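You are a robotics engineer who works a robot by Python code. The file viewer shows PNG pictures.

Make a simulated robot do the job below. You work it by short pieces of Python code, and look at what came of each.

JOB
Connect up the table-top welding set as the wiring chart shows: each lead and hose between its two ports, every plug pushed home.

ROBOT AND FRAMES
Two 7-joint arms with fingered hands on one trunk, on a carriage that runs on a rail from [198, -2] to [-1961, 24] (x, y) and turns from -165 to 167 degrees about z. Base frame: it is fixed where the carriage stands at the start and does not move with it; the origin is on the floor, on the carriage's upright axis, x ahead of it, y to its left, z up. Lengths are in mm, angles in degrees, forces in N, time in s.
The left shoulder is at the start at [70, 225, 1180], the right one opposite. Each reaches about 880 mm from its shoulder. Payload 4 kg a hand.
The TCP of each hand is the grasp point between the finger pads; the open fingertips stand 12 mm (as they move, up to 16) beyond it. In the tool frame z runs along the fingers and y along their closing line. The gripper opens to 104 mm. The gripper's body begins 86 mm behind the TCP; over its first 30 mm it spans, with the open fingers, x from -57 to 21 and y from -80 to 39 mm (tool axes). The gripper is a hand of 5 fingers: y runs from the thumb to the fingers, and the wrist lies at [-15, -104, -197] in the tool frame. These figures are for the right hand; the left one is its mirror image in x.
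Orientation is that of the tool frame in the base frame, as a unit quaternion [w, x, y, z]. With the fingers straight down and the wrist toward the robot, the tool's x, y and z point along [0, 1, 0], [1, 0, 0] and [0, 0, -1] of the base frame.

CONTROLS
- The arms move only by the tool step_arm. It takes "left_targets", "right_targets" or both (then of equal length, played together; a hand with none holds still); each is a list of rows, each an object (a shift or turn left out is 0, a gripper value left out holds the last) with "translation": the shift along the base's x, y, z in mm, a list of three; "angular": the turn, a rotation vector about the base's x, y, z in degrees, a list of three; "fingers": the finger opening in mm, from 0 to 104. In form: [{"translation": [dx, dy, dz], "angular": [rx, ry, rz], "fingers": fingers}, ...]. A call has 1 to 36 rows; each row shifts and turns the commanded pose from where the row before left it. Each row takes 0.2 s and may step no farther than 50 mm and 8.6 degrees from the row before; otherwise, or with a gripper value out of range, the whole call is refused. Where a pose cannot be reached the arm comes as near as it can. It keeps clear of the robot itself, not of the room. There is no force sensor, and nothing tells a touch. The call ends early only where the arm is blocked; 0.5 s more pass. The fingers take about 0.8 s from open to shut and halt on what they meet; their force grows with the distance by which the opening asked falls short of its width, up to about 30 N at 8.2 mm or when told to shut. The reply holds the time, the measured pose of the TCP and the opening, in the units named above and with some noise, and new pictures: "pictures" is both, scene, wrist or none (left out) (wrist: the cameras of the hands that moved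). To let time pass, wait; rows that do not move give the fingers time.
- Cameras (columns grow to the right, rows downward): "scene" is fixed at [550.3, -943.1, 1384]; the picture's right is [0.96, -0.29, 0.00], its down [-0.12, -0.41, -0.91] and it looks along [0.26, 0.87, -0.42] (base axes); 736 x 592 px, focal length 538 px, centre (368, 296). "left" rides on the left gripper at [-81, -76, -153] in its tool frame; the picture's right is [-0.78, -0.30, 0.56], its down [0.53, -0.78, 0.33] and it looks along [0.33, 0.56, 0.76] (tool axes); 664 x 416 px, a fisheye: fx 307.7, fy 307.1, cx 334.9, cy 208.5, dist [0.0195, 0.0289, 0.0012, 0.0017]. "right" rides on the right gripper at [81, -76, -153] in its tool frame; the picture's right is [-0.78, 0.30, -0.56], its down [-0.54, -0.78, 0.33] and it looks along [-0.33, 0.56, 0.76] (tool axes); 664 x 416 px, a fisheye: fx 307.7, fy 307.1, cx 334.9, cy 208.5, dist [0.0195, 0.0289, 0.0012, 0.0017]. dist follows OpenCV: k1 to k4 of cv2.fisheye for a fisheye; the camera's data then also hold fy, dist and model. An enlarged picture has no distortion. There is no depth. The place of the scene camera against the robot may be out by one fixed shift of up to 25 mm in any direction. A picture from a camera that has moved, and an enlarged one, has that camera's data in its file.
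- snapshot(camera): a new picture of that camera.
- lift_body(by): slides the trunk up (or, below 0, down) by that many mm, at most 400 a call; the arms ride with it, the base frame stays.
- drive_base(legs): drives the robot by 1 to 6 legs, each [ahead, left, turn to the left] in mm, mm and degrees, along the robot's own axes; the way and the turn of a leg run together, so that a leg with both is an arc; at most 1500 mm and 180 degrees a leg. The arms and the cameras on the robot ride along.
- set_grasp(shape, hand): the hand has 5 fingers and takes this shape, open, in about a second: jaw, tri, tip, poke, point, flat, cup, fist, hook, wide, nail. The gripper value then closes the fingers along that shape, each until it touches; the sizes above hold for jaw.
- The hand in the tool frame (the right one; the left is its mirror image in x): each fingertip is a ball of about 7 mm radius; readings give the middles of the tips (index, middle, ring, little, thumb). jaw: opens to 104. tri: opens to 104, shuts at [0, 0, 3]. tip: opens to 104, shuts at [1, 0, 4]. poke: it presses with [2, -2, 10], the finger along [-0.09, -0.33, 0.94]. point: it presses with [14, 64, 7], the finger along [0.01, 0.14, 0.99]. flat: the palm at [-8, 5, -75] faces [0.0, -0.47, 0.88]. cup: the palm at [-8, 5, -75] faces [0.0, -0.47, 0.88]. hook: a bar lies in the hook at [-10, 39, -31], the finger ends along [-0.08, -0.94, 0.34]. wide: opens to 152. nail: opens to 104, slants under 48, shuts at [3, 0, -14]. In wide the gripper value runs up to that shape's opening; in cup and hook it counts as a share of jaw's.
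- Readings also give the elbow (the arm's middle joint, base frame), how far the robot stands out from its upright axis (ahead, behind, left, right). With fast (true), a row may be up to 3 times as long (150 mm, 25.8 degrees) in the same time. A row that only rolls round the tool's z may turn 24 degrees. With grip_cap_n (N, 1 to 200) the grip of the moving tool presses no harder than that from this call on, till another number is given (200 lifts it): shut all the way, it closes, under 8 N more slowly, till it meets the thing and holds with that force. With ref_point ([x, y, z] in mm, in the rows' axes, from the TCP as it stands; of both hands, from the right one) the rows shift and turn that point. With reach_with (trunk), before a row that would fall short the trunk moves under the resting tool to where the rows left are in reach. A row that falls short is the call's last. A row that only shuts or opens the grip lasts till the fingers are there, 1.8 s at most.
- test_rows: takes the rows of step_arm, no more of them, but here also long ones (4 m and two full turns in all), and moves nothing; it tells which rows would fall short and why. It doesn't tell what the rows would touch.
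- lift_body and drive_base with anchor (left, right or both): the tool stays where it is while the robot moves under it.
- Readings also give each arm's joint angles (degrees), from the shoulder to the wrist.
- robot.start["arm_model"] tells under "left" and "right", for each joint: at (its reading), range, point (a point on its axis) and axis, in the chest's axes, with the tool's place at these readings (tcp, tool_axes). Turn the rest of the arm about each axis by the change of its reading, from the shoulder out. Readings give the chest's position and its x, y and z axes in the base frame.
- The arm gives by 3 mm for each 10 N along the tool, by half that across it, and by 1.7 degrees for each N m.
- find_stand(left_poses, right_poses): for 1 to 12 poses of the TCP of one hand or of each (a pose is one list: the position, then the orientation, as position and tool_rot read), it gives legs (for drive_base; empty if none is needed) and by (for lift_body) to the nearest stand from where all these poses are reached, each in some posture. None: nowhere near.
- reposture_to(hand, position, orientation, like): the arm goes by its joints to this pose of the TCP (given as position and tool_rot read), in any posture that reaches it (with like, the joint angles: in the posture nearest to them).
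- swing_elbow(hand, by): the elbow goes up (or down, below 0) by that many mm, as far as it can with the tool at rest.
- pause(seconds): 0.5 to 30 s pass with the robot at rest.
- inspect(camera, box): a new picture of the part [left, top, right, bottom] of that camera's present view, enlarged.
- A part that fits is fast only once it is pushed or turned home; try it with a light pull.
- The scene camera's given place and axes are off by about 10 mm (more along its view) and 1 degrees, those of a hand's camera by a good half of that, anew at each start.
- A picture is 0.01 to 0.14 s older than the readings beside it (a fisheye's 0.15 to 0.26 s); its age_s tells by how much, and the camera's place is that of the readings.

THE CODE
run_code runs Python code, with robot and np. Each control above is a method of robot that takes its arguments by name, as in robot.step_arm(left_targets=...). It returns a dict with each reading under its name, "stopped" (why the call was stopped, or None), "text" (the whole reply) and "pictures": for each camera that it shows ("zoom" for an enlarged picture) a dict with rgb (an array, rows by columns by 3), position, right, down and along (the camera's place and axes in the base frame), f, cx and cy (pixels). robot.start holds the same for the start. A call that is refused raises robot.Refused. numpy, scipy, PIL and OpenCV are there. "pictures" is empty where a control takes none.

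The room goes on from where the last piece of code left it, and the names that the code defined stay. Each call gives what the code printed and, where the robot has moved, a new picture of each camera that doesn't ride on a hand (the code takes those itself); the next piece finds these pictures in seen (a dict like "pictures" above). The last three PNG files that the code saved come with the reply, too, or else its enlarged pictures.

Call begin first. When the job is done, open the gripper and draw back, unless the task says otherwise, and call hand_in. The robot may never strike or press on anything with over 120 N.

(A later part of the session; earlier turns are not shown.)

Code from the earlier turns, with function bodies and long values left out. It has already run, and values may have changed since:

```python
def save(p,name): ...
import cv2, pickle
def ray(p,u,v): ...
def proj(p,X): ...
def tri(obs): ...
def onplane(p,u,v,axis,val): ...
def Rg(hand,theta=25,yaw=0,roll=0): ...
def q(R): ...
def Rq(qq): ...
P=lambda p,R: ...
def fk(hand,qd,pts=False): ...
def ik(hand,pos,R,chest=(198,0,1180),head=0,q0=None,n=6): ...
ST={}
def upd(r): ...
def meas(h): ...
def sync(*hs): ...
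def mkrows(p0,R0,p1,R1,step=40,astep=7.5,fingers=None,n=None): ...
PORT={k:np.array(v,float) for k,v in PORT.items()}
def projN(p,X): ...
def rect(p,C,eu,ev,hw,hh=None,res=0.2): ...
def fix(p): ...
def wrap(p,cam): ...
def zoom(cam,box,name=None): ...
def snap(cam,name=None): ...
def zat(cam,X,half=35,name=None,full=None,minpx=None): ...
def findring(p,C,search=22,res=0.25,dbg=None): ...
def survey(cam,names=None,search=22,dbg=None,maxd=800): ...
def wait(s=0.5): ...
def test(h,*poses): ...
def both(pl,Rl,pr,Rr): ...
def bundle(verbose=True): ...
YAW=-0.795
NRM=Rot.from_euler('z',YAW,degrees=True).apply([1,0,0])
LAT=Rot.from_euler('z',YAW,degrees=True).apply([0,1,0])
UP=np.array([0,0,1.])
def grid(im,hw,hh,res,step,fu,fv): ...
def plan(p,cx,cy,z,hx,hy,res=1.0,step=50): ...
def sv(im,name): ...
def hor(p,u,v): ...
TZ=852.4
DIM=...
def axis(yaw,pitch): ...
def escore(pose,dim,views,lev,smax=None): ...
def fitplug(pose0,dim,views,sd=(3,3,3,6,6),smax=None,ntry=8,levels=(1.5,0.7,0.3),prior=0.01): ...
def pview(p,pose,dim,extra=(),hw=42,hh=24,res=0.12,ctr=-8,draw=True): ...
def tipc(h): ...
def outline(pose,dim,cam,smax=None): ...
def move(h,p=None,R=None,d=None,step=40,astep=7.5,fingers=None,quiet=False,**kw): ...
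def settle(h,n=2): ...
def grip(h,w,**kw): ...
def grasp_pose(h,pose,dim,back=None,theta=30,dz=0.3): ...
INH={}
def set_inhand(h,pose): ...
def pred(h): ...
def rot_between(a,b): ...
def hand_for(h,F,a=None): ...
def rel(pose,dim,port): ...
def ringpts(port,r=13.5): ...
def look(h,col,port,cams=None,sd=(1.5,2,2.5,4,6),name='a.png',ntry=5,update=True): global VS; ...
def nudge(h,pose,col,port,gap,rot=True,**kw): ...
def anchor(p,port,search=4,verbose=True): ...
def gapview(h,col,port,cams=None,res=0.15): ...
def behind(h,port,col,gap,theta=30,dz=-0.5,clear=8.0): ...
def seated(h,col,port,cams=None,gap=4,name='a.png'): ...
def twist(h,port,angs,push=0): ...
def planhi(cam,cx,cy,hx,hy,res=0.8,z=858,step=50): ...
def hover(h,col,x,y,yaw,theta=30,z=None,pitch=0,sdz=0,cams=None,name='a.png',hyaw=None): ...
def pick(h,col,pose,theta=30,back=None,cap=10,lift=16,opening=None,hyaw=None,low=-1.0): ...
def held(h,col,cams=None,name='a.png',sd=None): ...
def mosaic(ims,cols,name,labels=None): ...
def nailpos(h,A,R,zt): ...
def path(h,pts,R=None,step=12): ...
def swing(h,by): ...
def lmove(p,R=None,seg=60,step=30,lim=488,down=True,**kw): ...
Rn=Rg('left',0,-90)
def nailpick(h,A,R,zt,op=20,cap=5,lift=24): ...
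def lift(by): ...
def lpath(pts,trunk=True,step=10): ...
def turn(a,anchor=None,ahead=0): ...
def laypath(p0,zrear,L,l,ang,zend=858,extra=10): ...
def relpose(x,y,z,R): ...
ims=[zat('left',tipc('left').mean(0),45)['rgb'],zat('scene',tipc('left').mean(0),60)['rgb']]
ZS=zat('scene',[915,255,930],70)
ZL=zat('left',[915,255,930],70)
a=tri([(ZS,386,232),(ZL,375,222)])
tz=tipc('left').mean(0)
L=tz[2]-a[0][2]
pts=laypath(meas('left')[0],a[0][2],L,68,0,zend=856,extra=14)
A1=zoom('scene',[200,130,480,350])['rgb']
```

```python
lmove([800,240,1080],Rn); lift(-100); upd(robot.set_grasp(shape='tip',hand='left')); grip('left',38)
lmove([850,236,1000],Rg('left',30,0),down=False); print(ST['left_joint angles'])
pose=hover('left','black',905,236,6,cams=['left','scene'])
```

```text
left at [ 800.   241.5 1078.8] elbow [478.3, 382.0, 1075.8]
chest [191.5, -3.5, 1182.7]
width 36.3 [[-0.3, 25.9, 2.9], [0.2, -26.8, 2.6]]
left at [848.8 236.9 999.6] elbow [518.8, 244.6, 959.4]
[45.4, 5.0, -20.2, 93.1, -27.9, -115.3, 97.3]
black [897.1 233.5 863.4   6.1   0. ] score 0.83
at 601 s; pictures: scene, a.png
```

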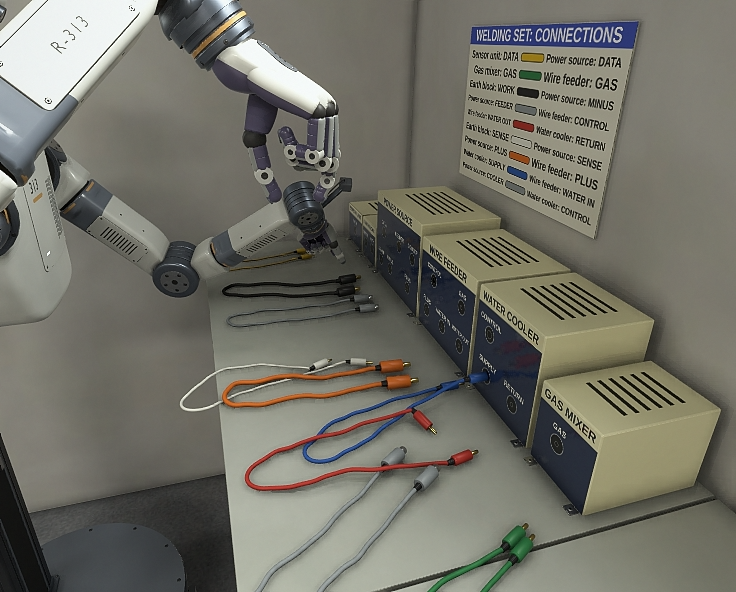

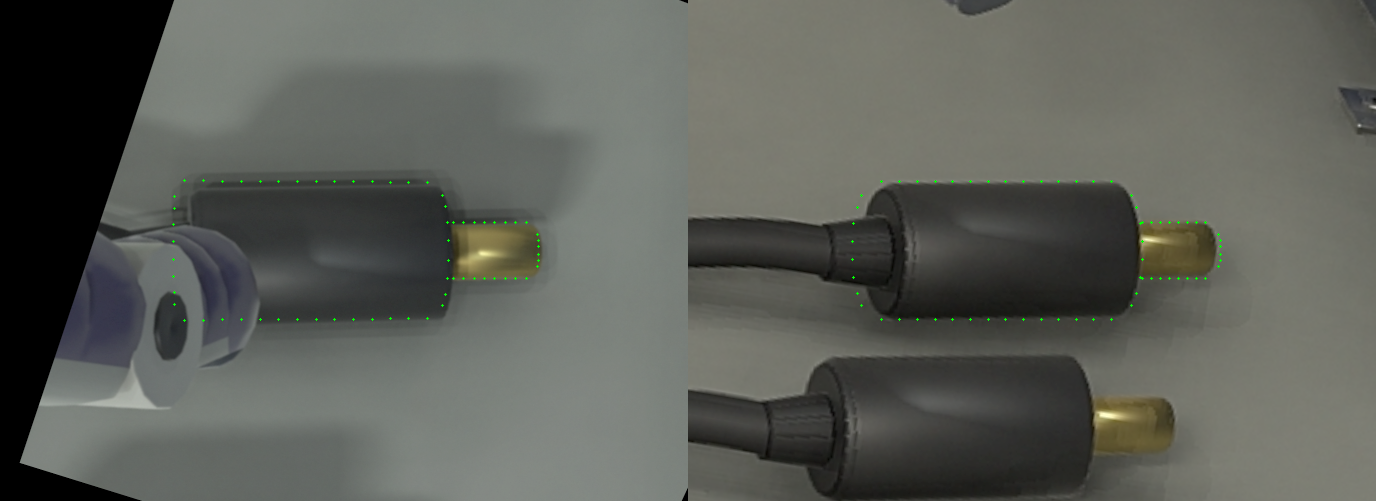

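```python
DIM['black']=DIM['orange']=(10.5,40,4.25,15.2)
swing('left',200); settle('left')
pose=hover('left','black',897,234,6,cams=['left'],name='b.png')
if pick('left','black',pose,back=26): held('left','black',cams=['left','scene'])
print(ST['left_elbow'])
```

```text
elbow [513.0, 281.1, 963.1] [45.6, 12.4, -34.9, 85.7, -15.2, -115.2, 120.4]
black [897.1 231.8 862.9   7.3   0. ] score 0.97
at grasp, err [-0.3  0.2  0.4]
width 26.2 [[-0.3, 20.5, 4.1], [-0.1, -20.8, 3.0]]
width 19.2 [[-0.8, 13.8, 4.4], [0.5, -17.2, 3.9]]
lifted; width 18.9
held [-1.6 -2.3  0.4 -2.6  0.5] [4.8 0.5] score 1.02 w 18.9
[506.8, 254.7, 946.9]
at 617 s; pictures: scene, b.png, a.png
```

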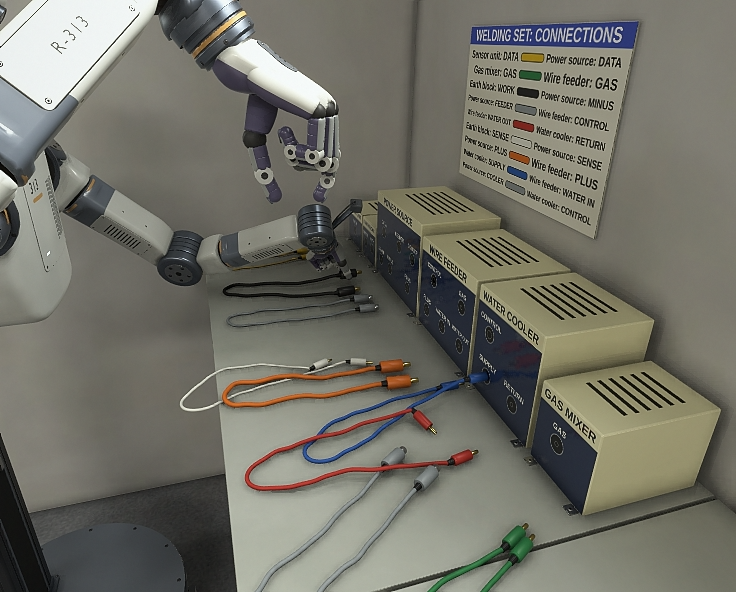

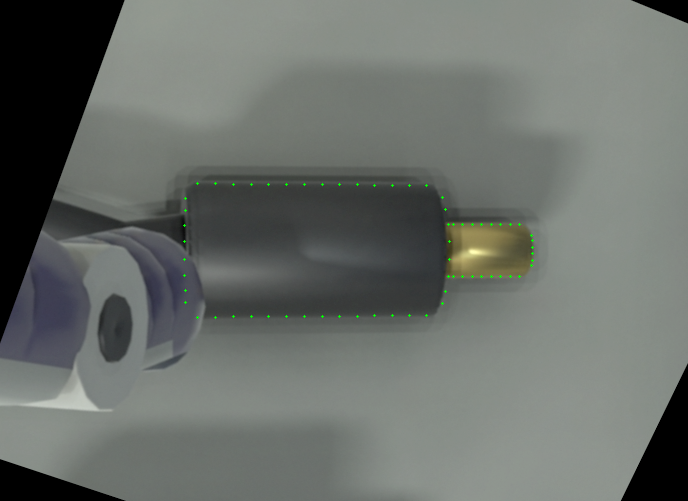

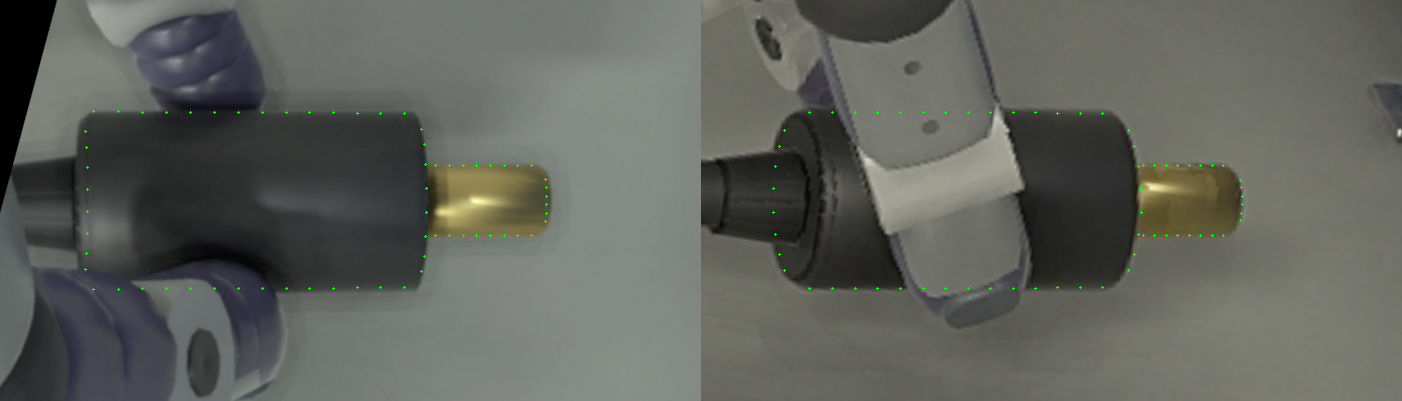

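```python
def approach(h,col,port,gap=10,via=None,cams=None,step=12):
    p,R=hand_for(h,PORT[port]-NRM*(DIM[col][3]+gap)); p0=meas(h)[0]
    for v in (via or [[min(p0[0],p[0]-30),p0[1],max(p0[2],p[2])],[min(p0[0],p[0]-30),p[1],p[2]]]):
        if not move(h,v,R,step=step,astep=4,quiet=True): return None
    settle(h); pose=look(h,col,port,cams=cams,sd=(2,2.5,3,5,8),ntry=6) if False else None
    if not move(h,p,R,step=8,quiet=True): return None
    settle(h); print('w',ST[h+'_width'],'elbow',ST[h+'_elbow'],ST[h+'_joint angles'])
    return look(h,col,port,cams=cams,sd=(2,2.5,3,5,8),ntry=6)
port='eb_work'; pose=approach('left','black',port)
```

```text
w 18.9 elbow [518.8, 307.9, 974.2] [48.0, 16.4, -25.7, 69.4, -12.8, -93.9, 111.0]
ring left [0.3 0.7] 0.78; ring scene [-0.4 -0.4] 0.66; pred [-8.6 -1.8 -0.1 -0.1  0.3] seen [gap,left,up,yaw,pitch] [-8.3 -1.5 -0.6 -0.1  0.9] score 1.09
at 624 s; pictures: scene, a.png
```

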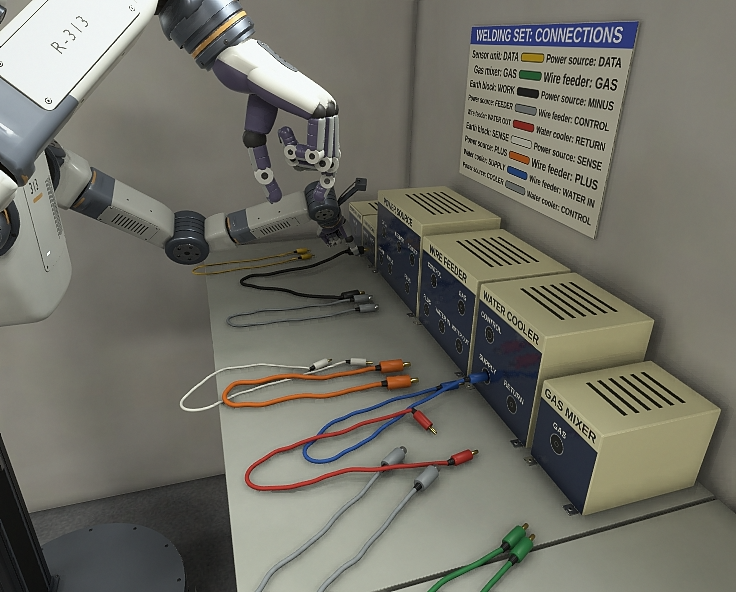

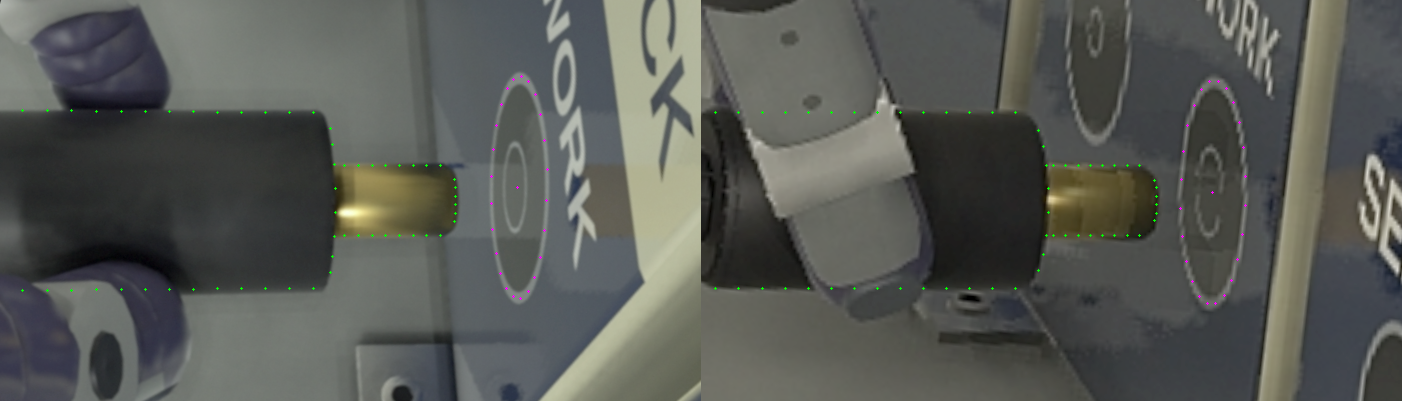

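```python
def depthfit(h,col,port,gap0,cams=None,name='a.png',sdx=3):
    dim=DIM[col]; vs=[anchor(zat(c,PORT[port]-NRM*15,48),port,verbose=False) for c in(cams or(h,'scene'))]
    pose,s=fitplug(np.r_[PORT[port]-NRM*gap0,YAW,0.5],dim,vs,sd=(sdx,0.7,0.7,3,3),ntry=4); r=rel(pose,dim,port); gap=dim[3]-r[0]
    print('gap %.1f'%gap,r[1:],'score',round(s,2),'w',ST[h+'_width']); ims=[pview(v,pose,dim,ringpts(port),ctr=-14) for v in vs]
    if name: mosaic(ims,2,name)
    return gap,ims
def align(h,col,port,pose,cams=None,tol=0.55,gap=3):
    for k in range(4):
        nudge(h,pose,col,port,gap,rot=(k==0)); settle(h); pose=look(h,col,port,cams=cams,sd=(1.2,1.5,1.5,3,4),ntry=3)
        r=rel(pose,DIM[col],port)
        if np.hypot(r[1],r[2])<tol: break
    return pose
def enter(h,col,port,pose,cams=None,depth=6):
    r=rel(pose,DIM[col],port); p0=meas(h)[0]
    move(h,d=-LAT*r[1]-UP*r[2]+NRM*(-r[0]-1.5),step=3,quiet=True); move(h,d=NRM*(depth+1.5),step=2,quiet=True); print('hand moved',settle(h)[0]-p0)
    return depthfit(h,col,port,DIM[col][3]-depth,cams,name='b.png')[0]
def screw(h,col,port,dist,amp=8,per=0.5,cap=14):
    "push by dist while twisting to and fro"
    p,R=meas(h); F=R.apply(INH[h][0]); ref=F-NRM*(F@NRM); n=int(np.ceil(dist/per/8)); angs=[amp/2*s for s in (1,1,-1,-1,-1,-1,1,1)]*n
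    rows=[{'angular':(NRM*a).tolist(),'translation':(NRM*dist/len(angs)).tolist()} for a in angs]
    for i in range(0,len(rows),32):
        r=upd(robot.step_arm(**{h+'_targets':rows[i:i+32]},ref_point=ref.tolist(),grip_cap_n=cap,pictures='none'))
        if r.get('stopped') or 'out of reach' in r['text']: print(r['text']); break
    print('screw',dist,'hand moved',settle(h)[0]-p,'w',ST[h+'_width'])
pose=align('left','black',port,pose); gap=enter('left','black',port,pose)
```

```text
ring left [ 0.3 -0. ] 0.57; ring scene [-0.4 -0.4] 0.59; pred [-4.8 -0.7 -0.8 -0.1 -0. ] seen [gap,left,up,yaw,pitch] [-3.1  1.9 -0.7 -0.9  0. ] score 1.0
ring left [0.6 0.5] 0.58; ring scene [-0.5 -0.4] 0.6; pred [-1.7  1.2  0.6 -0.9  0. ] seen [gap,left,up,yaw,pitch] [-2.7 -1.2  0.3 -0.6 -0. ] score 1.06
ring left [-0.  -0.9] 0.62; ring scene [-0.5 -0.4] 0.6; pred [-3.1 -0.5 -0.3 -0.6 -0. ] seen [gap,left,up,yaw,pitch] [-3.6  0.1  0.1 -0.6 -0.1] score 1.11
hand moved [ 6.8 -0.5  0.7]
gap 11.4 [-0.   0.2 -0.4 -1. ] score 1.01 w 17.6
at 631 s; pictures: scene, a.png, b.png
```

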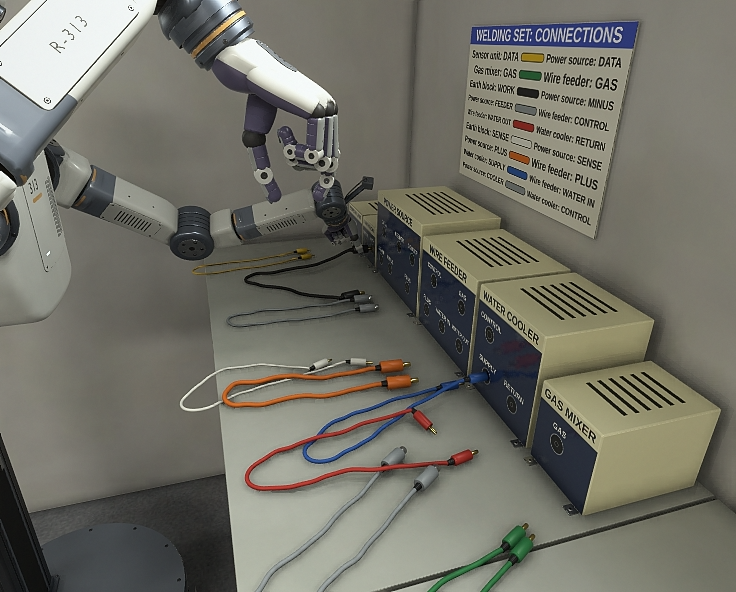

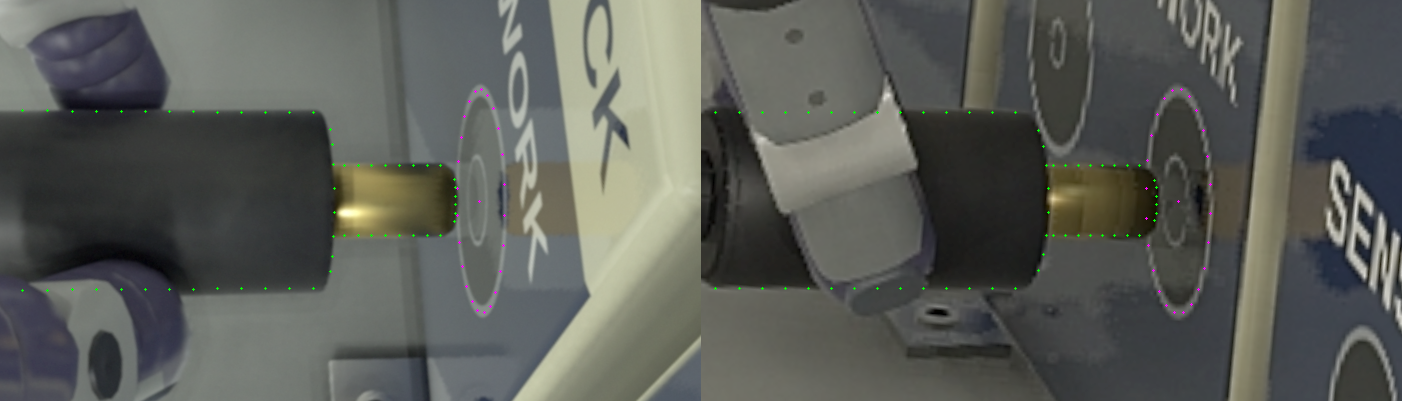

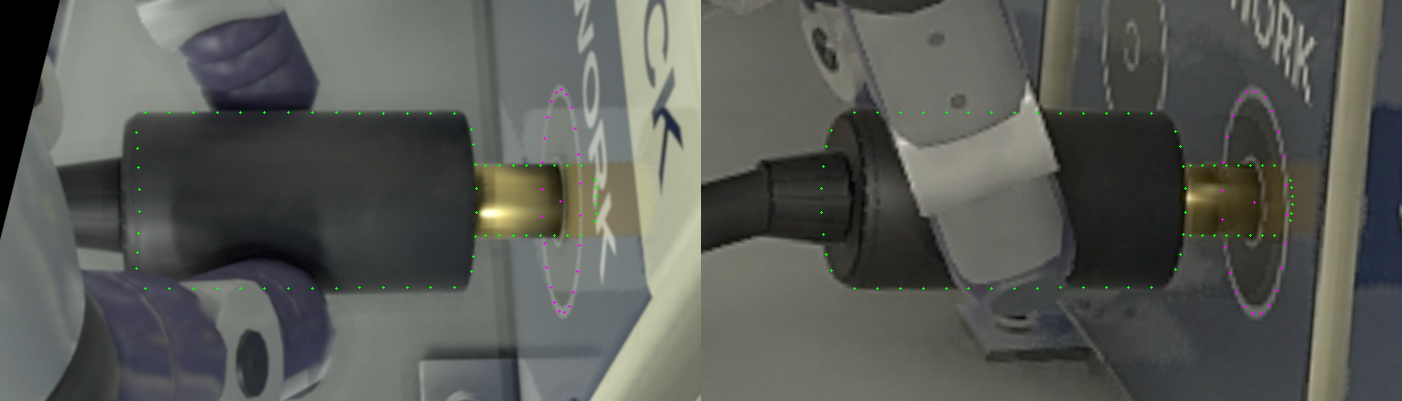

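```python
screw('left','black',port,gap+1.5,per=0.55); gap,_=depthfit('left','black',port,2)
```

```text
screw 12.9400244118156 hand moved [10.2  0.1 -0.7] w 17.8
gap 3.9 [-0.3  0.1 -2.1 -0.9] score 0.82 w 17.8
at 637 s; pictures: scene, a.png
```

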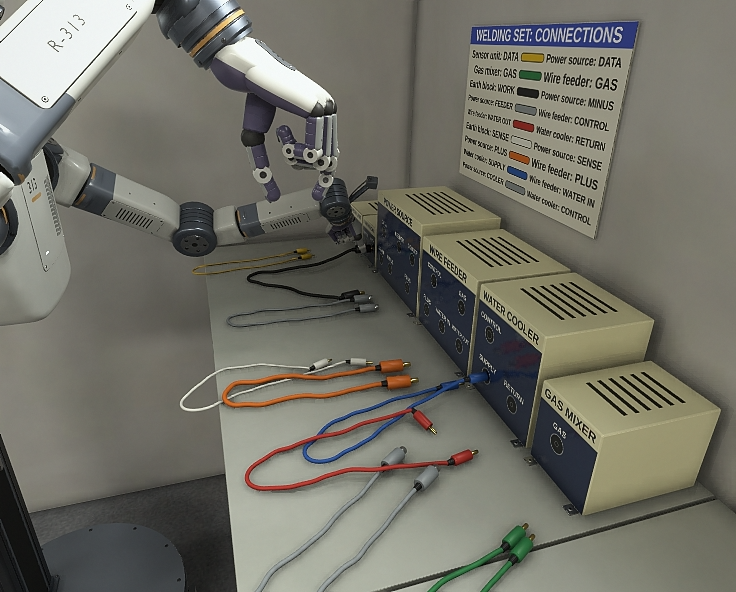

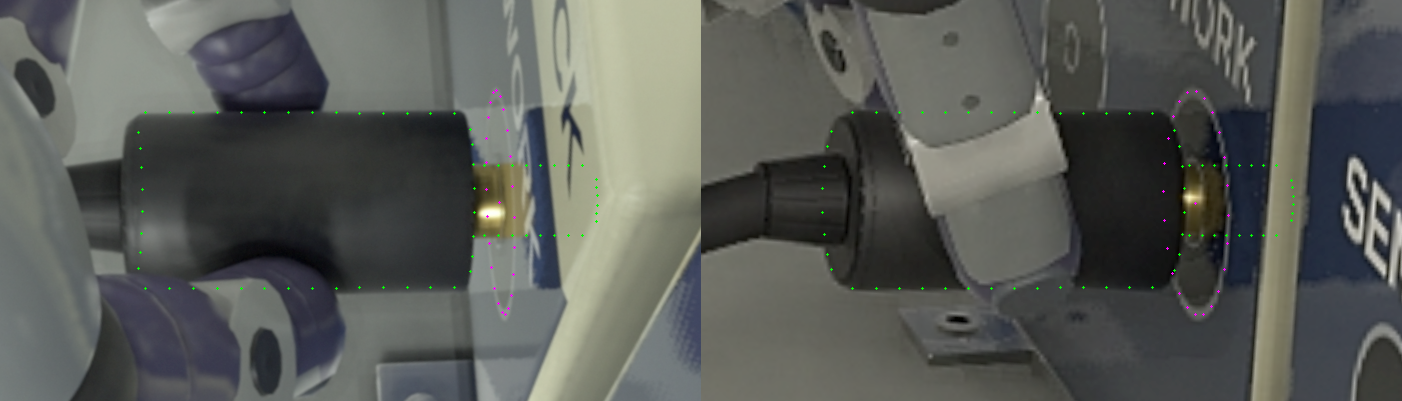

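```python
move('left',d=[0,-1.0,-0.3],quiet=True)
screw('left','black',port,3,per=0.2,amp=10,cap=16); gap,_=depthfit('left','black',port,2)
```

```text
screw 3 hand moved [ 6.5 -1.  -1.5] w 17.7
gap -2.3 [-0.6  0.2 -1.5  0.6] score 0.67 w 17.7
at 642 s; pictures: scene, a.png
```

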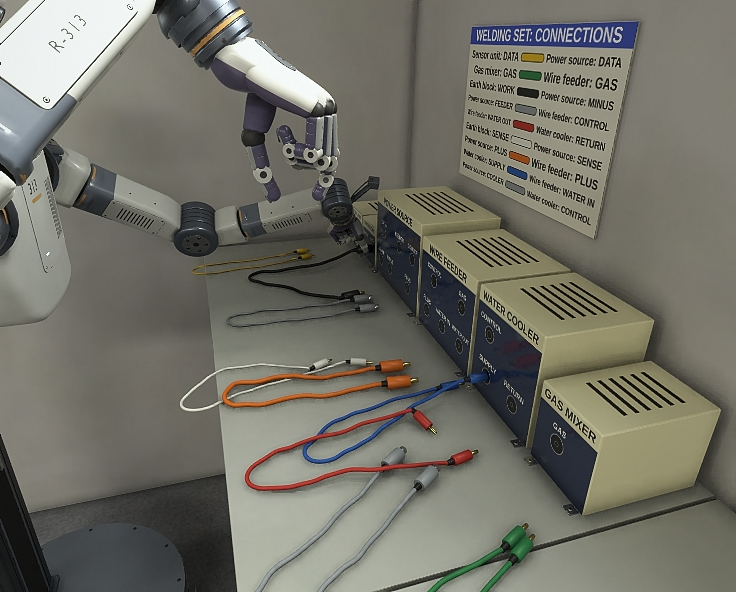

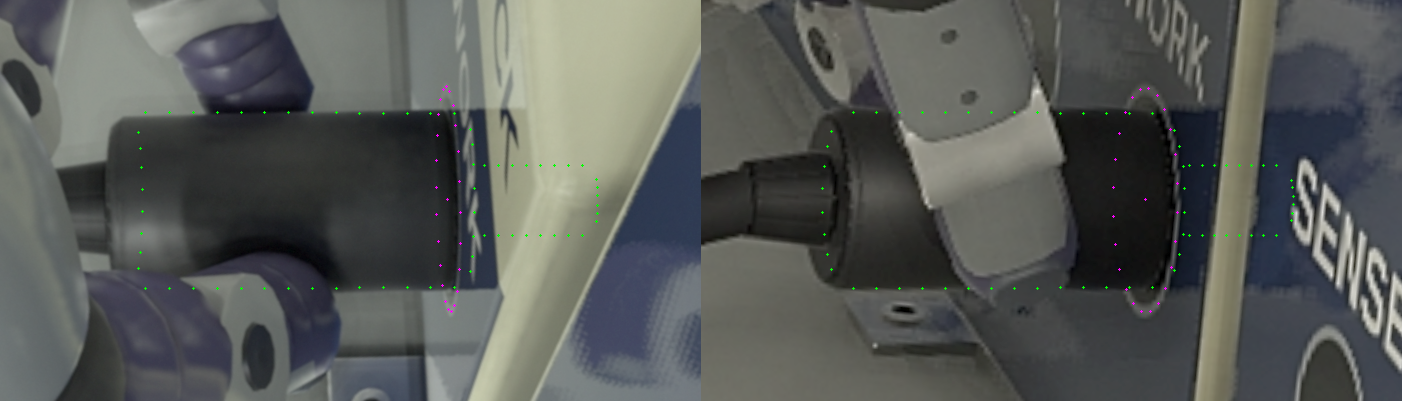

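```python
def depthfit(h,col,port,gap0,cams=None,name='a.png',sdx=3):
    "scan the gap along the axis, barrel outline only"
    dim=DIM[col]; vs=[anchor(zat(c,PORT[port]-NRM*15,48),port,verbose=False) for c in(cams or(h,'scene'))]; best=None
    def sc(g,yw,pt):
        a=axis(YAW+yw,pt); pose=np.r_[PORT[port]+NRM*(dim[3]-g)*0.5-a*(g+(dim[3]-g)*0.5),YAW+yw,pt]; tot=0
        for p in vs:
            P,N=outline(pose,dim,p['position']); vis=(P-PORT[port])@NRM<0.8; P,N=P[vis],N[vis]
            if 'b3' not in p: p['b3']=cv2.GaussianBlur(np.sqrt(np.asarray(p['rgb']).astype(np.float32)+6),(0,0),1.5)
            mm=np.linalg.norm(pose[:3]-p['position'])/p['f']; hh=max(0.4,1.3*mm); uv=projN(p,np.r_[P+N*hh,P-N*hh]).astype(np.float32)
            c=cv2.remap(p['b3'],uv[None,:,0],uv[None,:,1],cv2.INTER_LINEAR,borderMode=cv2.BORDER_REPLICATE)[0]; d=c[:len(P)]-c[len(P):]
            e=np.log1p(np.sqrt(d.mean(1)**2+6*d.var(1))/0.7); end=np.abs(N@a)>0.5; tot+=e[:28].mean()+e[end].sum()/16
        return tot/len(vs),pose
    g=max(gap0,0); yw,pt=max(((yw,pt) for yw in np.arange(-4,4.1,0.5) for pt in np.arange(-4,4.1,0.5)),key=lambda t:sc(g,*t)[0])
    g=max(np.arange(max(-0.6,gap0-2.5*sdx),gap0+2.5*sdx,0.1),key=lambda g:sc(g,yw,pt)[0]); s,pose=sc(g,yw,pt)
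    print(port,'gap %.1f'%g,'yaw',yw,'pitch',pt,'score',round(float(s),2),'w',ST[h+'_width']); ims=[pview(v,pose,dim,ringpts(port),ctr=-14) for v in vs]
    if name: mosaic(ims,2,name)
    LAST['tilt']=(yw,pt); return g,ims
LAST={}
def release(h,col,port,cams=None,back=1.5,name='a.png',op=None,away=(-22,0,28)):
    move(h,d=-NRM*back,step=2,quiet=True); grip(h,op or 2*DIM[col][0]+14); move(h,d=[-2,0,away[2]*0.6],step=8,quiet=True); move(h,d=[away[0],away[1],away[2]*0.4],step=10,quiet=True); settle(h)
    return depthfit(h,col,port,0.5,cams,name=name)[0]
release('left','black',port,name='b.png')
move('left',[880,300,980]); move('left',[850,200,980]); sv(planhi('left',860,190,110,130,res=0.4,step=20),'a.png')
```

```text
width 34.9 [[-0.5, 24.6, 4.3], [0.2, -25.5, 2.3]]
eb_work gap 0.2 yaw 2.0 pitch -4.0 score 1.93 w 34.9
left at [879.7 298.6 980.3] err [-0.3 -1.4  0.3] [ 0.2  0.1 -0.1] w 34.9  
left at [849.1 201.  980.7] err [-0.9  1.   0.7] [-0.2 -0.   0.2] w 34.9
at 649 s; pictures: scene, b.png, a.png
```

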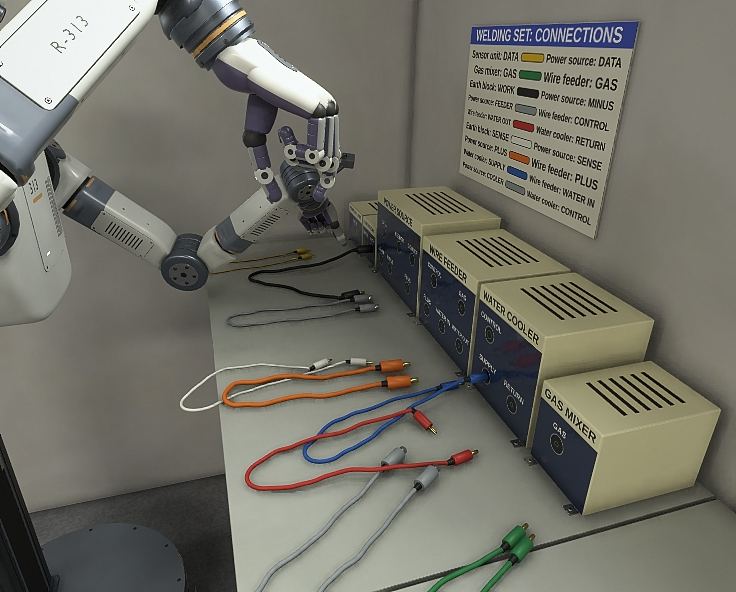

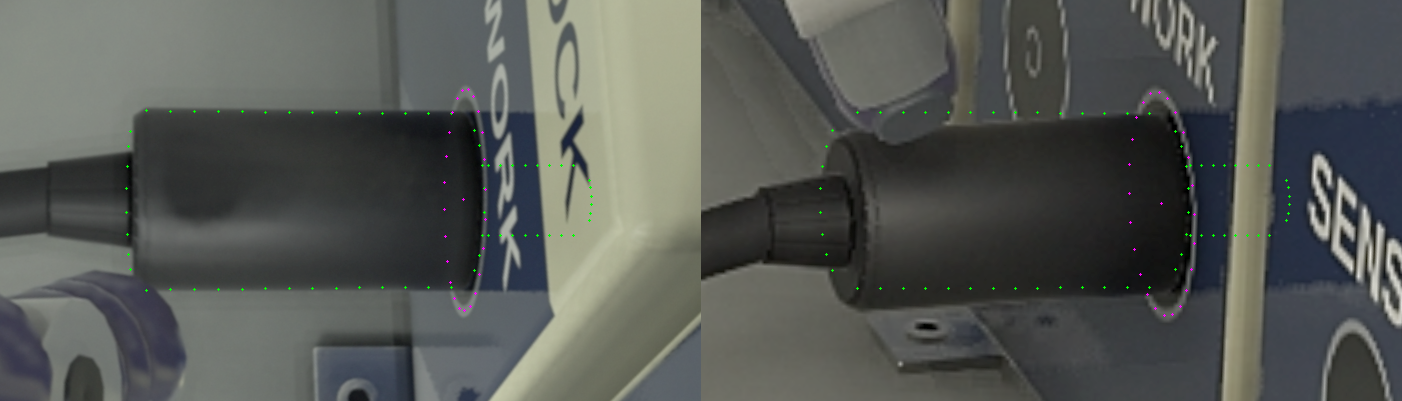

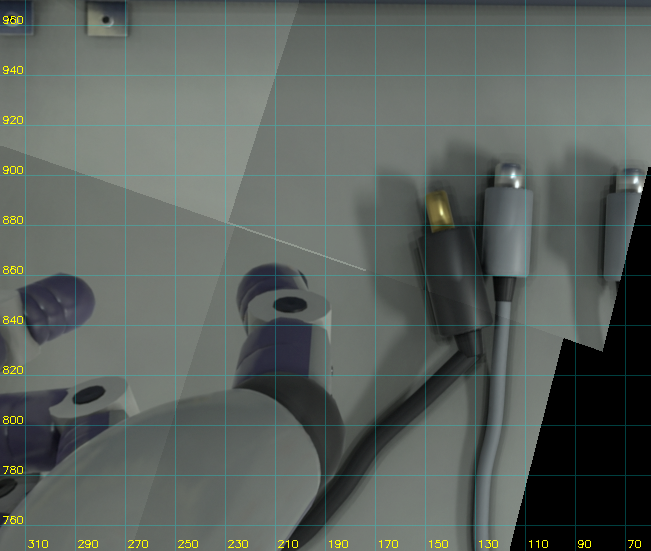

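```python
def cordpinch(h,P,yaw,op=24,cap=6,theta=15,zt=TZ+7.2):
    R=Rg(h,theta,yaw); pg=np.array([P[0],P[1],zt])-R.apply([0,0,3.2])
    move(h,pg+[0,0,45],R,fingers=op,quiet=True); settle(h); move(h,pg+[0,0,8],R,step=12,quiet=True); settle(h); move(h,pg,R,step=5,quiet=True); print('err',settle(h)[0]-pg)
    grip(h,0,grip_cap_n=cap); wait()
cordpinch('left',[803,160],-46)
move('left',d=[0,0,6],step=6,quiet=True); move('left',d=[8,52,0],R=Rg('left',15,-20),step=8); move('left',d=[0,0,-5],quiet=True); grip('left',26); move('left',d=[0,0,60],step=15)
move('left',[810,260,980],Rg('left',30,0)); sv(planhi('left',850,190,110,130,res=0.4,step=20),'a.png'); print(ST['left_elbow'])
```

```text
err [1.2 0.4 0.8]
width 0.0 [[-1.5, 4.5, 5.1], [-0.3, -12.8, 3.9]]
left at [811.4 213.1 866.9] err [ 0.2 -0.4 -1. ] [-0.4 -0.2  0.3] w 0.0  
width 26.7 [[0.2, 19.2, 3.7], [0.6, -20.7, 3.3]]
left at [811.9 212.9 922.7] err [ 0.1 -0.2 -1.4] [0. 0. 0.] w 26.7  
left at [808.2 259.9 979.7] err [-1.8 -0.1 -0.3] [-0.1 -0.1 -0.1] w 26.7  
[482.2, 245.7, 923.7]
at 665 s; pictures: scene, a.png
```

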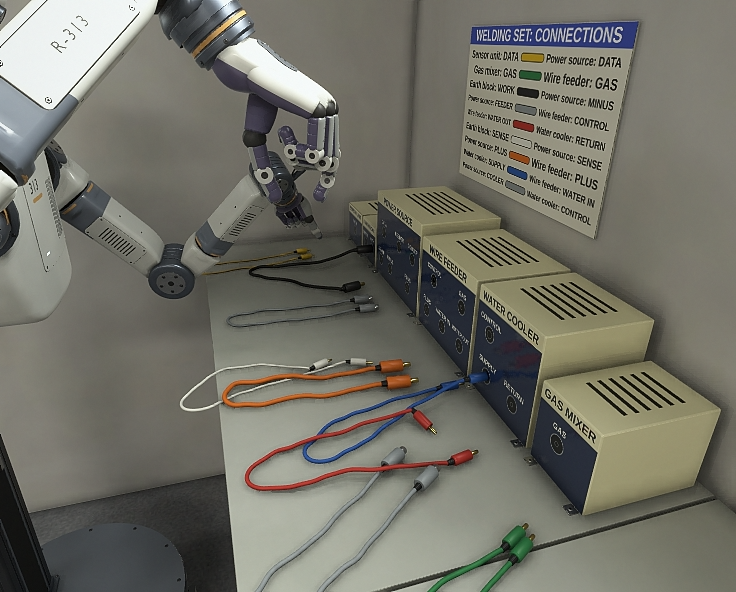

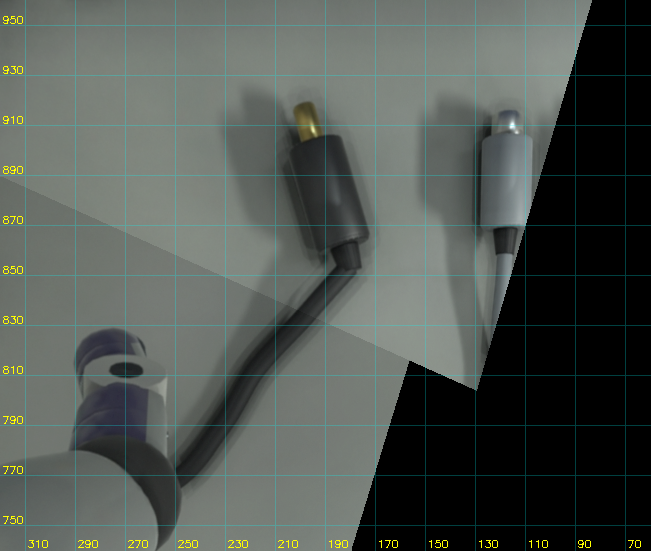

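```python
pose=hover('left','black',895,196,14,name='b.png'); print(ST['left_elbow'])
if pick('left','black',pose,back=26):
    print(ST['left_elbow']); held('left','black',name=None); port='ps_minus'; pose=approach('left','black',port)
```

```text
black [894.2 189.1 862.9  14.7   0. ] score 0.89
[505.3, 178.3, 948.8]
at grasp, err [ 1.4  2.6 -0.7]
width 23.8 [[-0.6, 19.7, 3.8], [0.0, -20.8, 3.4]]
width 16.7 [[-1.1, 15.5, 3.8], [0.0, -17.0, 2.2]]
lifted; width 15.4
at 679 s; pictures: scene, b.png
```

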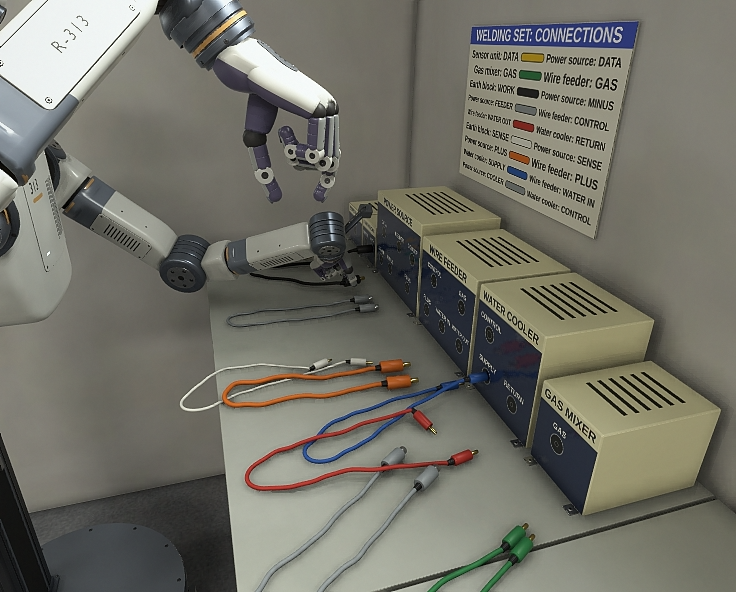

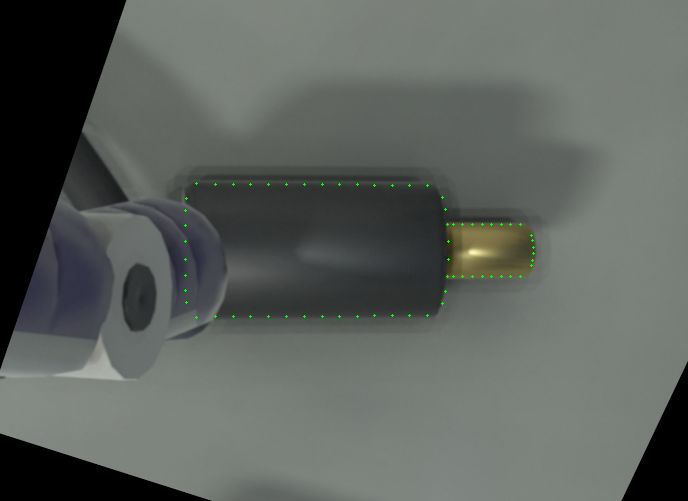

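```python
wait(1); held('left','black',cams=['left','scene']); print(tipc('left'),pred('left'),ST['left_elbow'])
```

```text
held [-1.1 -0.5 -0.1 -3.4  0.7] [11.3  0.7] score 0.9 w 15.4
[[866.9 198.7 877.2]
 [874.2 167.7 878.8]] [892.9 187.9 879.7  11.3   0.7] [515.8, 200.3, 954.2]
at 680 s; pictures: scene, a.png
```

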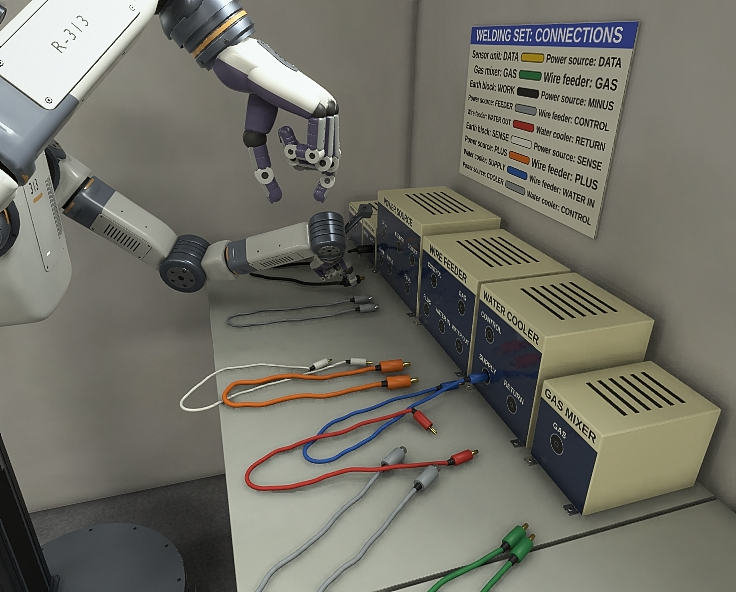

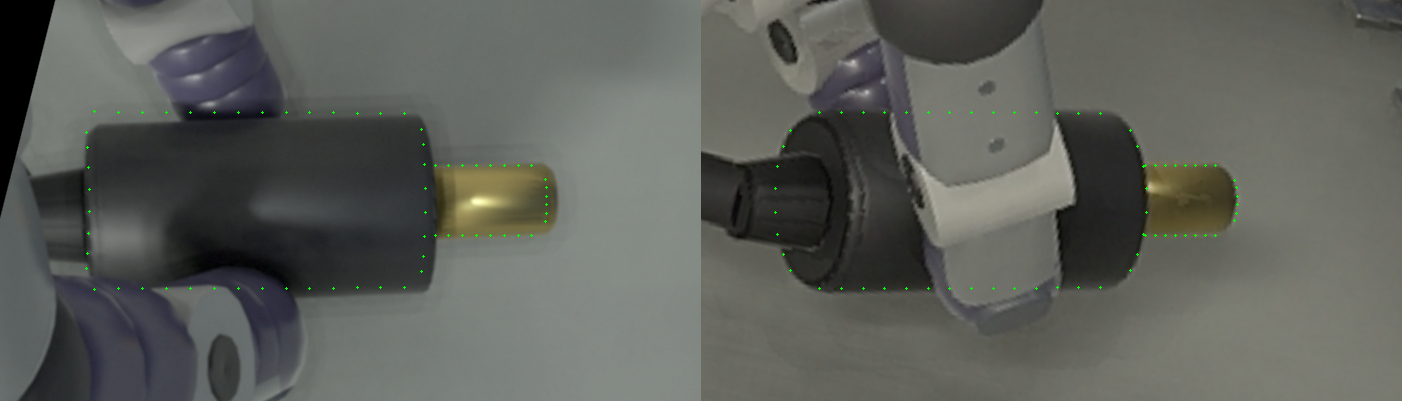

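```python
c=pred('left'); c[3]=14; set_inhand('left',c)
port='ps_minus'; pose=approach('left','black',port)
```

```text
w 15.5 elbow [531.0, 220.7, 973.5] [49.4, 1.4, -29.1, 65.6, -22.7, -99.3, 115.4]
ring left [-1.1  1.5] 0.83; ring scene [-0.4 -0.3] 0.82; pred [-12.   -0.9  -0.7  -0.   -0.1] seen [gap,left,up,yaw,pitch] [-11.    0.6  -0.5  -1.5   1.3] score 1.07
at 686 s; pictures: scene, a.png
```

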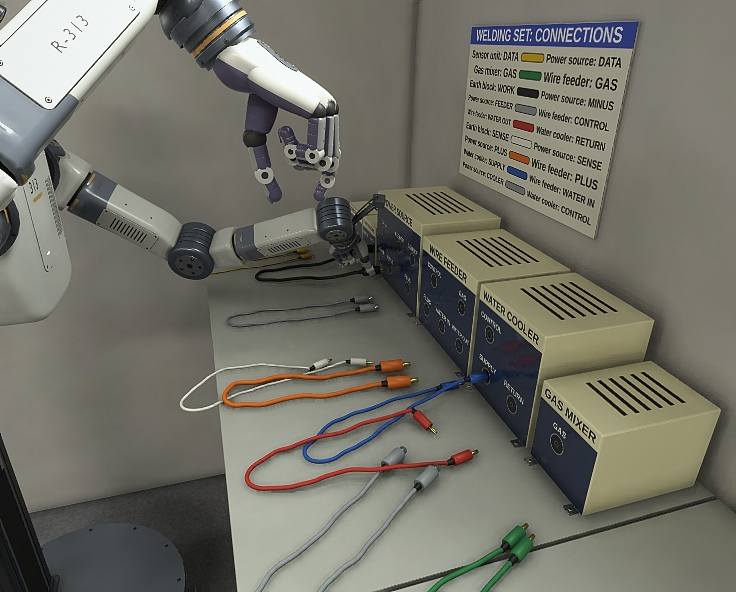

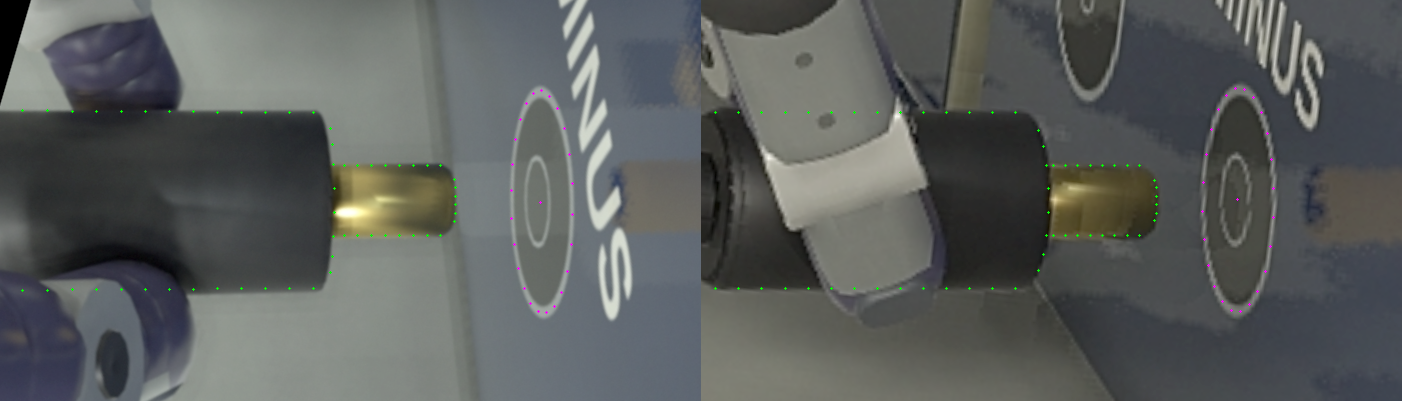

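```python
def depthfit(h,col,port,gap0,cams=None,name='a.png',sdx=3):
    dim=DIM[col]; vs=[anchor(zat(c,PORT[port]-NRM*15,48),port,verbose=False) for c in(cams or(h,'scene'))]
    for p in vs: p['b3']=cv2.GaussianBlur(np.sqrt(np.asarray(p['rgb']).astype(np.float32)+6),(0,0),1.5)
    def sc(g,yw,pt):
        a=axis(YAW+yw,pt); k=min(5,(dim[3]-g)*0.5); pose=np.r_[PORT[port]+NRM*k-a*(g+k),YAW+yw,pt]; tot=0
        for p in vs:
            P,N=outline(pose,dim,p['position']); vis=(P-PORT[port])@NRM<0.8; vis[:28]=True; P,N=P[vis],N[vis]
            mm=np.linalg.norm(pose[:3]-p['position'])/p['f']; hh=max(0.5,1.3*mm); uv=projN(p,np.r_[P+N*hh,P-N*hh]).astype(np.float32)
            c=cv2.remap(p['b3'],uv[None,:,0],uv[None,:,1],cv2.INTER_LINEAR,borderMode=cv2.BORDER_REPLICATE)[0]; d=c[:len(P)]-c[len(P):]
            e=np.log1p(np.sqrt(d.mean(1)**2+6*d.var(1))/0.7); end=np.abs(N@a)>0.5; tot+=np.array([e[:28].mean(),e[end].sum()/16])
        return tot/len(vs),pose
    g=max(gap0,0); yw,pt=max(((yw,pt) for yw in np.arange(-4,4.1,0.5) for pt in np.arange(-4,4.1,0.5)),key=lambda t:sc(g,*t)[0][0])
    g=max(np.arange(max(-0.6,gap0-2.5*sdx),gap0+2.5*sdx,0.1),key=lambda g:sc(g,yw,pt)[0][1]); s,pose=sc(g,yw,pt)
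    print(port,'gap %.1f'%g,'yaw',yw,'pitch',pt,'score',s,'w',ST[h+'_width']); ims=[pview(v,pose,dim,ringpts(port),ctr=-14) for v in vs]
    if name: mosaic(ims,2,name)
    LAST['tilt']=(yw,pt); return g,ims
def home(h,col,port,gap,lag=1.0,cams=None,maxlag=7.5,cap=15,amp=9):
    ims=[]; w0=ST[h+'_width']
    for k in range(5):
        yw,pt=LAST['tilt']; corr=LAT*np.clip(yw*0.35,-1,1)+UP*np.clip((pt-1)*0.25,-0.8,0.5)
        if k and np.linalg.norm(corr)>0.4: move(h,d=corr,quiet=True)
        d=max(0.3,gap+3.5-lag) if k==0 else max(0.3,min(gap+4.5,maxlag)-lag)
        if k and d<1.5 and lag<maxlag-1.5: d=1.5
        screw(h,col,port,d,per=0.55 if k==0 else max(d/16,0.02)+1e-6,amp=amp,cap=cap)
        g2,im=depthfit(h,col,port,max(0,min(gap,gap+lag-d+4)*0.7),cams,name=None); lag+=d-(gap-g2); gap=g2; ims=im; print('  lag %.1f'%lag)
        if ST[h+'_width']<w0-4: print('slipping'); break
        if gap<0.6: break
    mosaic(ims,2,'b.png'); return gap,lag
pose=align('left','black',port,pose); gap=enter('left','black',port,pose)
if gap<DIM['black'][3]-2.5: gap,lag=home('left','black',port,gap,lag=gap-(DIM['black'][3]-6))
```

```text
ring left [-0.6  1.5] 0.58; ring scene [-0.3 -0.2] 0.71; pred [-4.   1.  -0.2 -0.1  0.3] seen [gap,left,up,yaw,pitch] [-2.3 -0.1 -0.   0.   0.1] score 1.05
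hand moved [ 7.5  0.5 -0.3]
ps_minus gap 11.4 yaw 0.0 pitch 0.0 score [0.9 1. ] w 14.9
screw 12.7 hand moved [ 9.8 -1.2  0.2] w 16.0
ps_minus gap 3.9 yaw -1.0 pitch -1.0 score [1. 1.] w 16.0
  lag 7.4
screw 0.3 hand moved [ 2.  -0.9  1.2] w 17.1
ps_minus gap 1.2 yaw -0.5 pitch -1.0 score [1.  0.8] w 17.1
  lag 5.0
screw 1.5 hand moved [ 1.6  1.  -0.9] w 17.1
ps_minus gap -0.6 yaw -2.0 pitch 1.0 score [1.  0.6] w 17.1
  lag 4.7
at 706 s; pictures: scene, a.png, b.png
```

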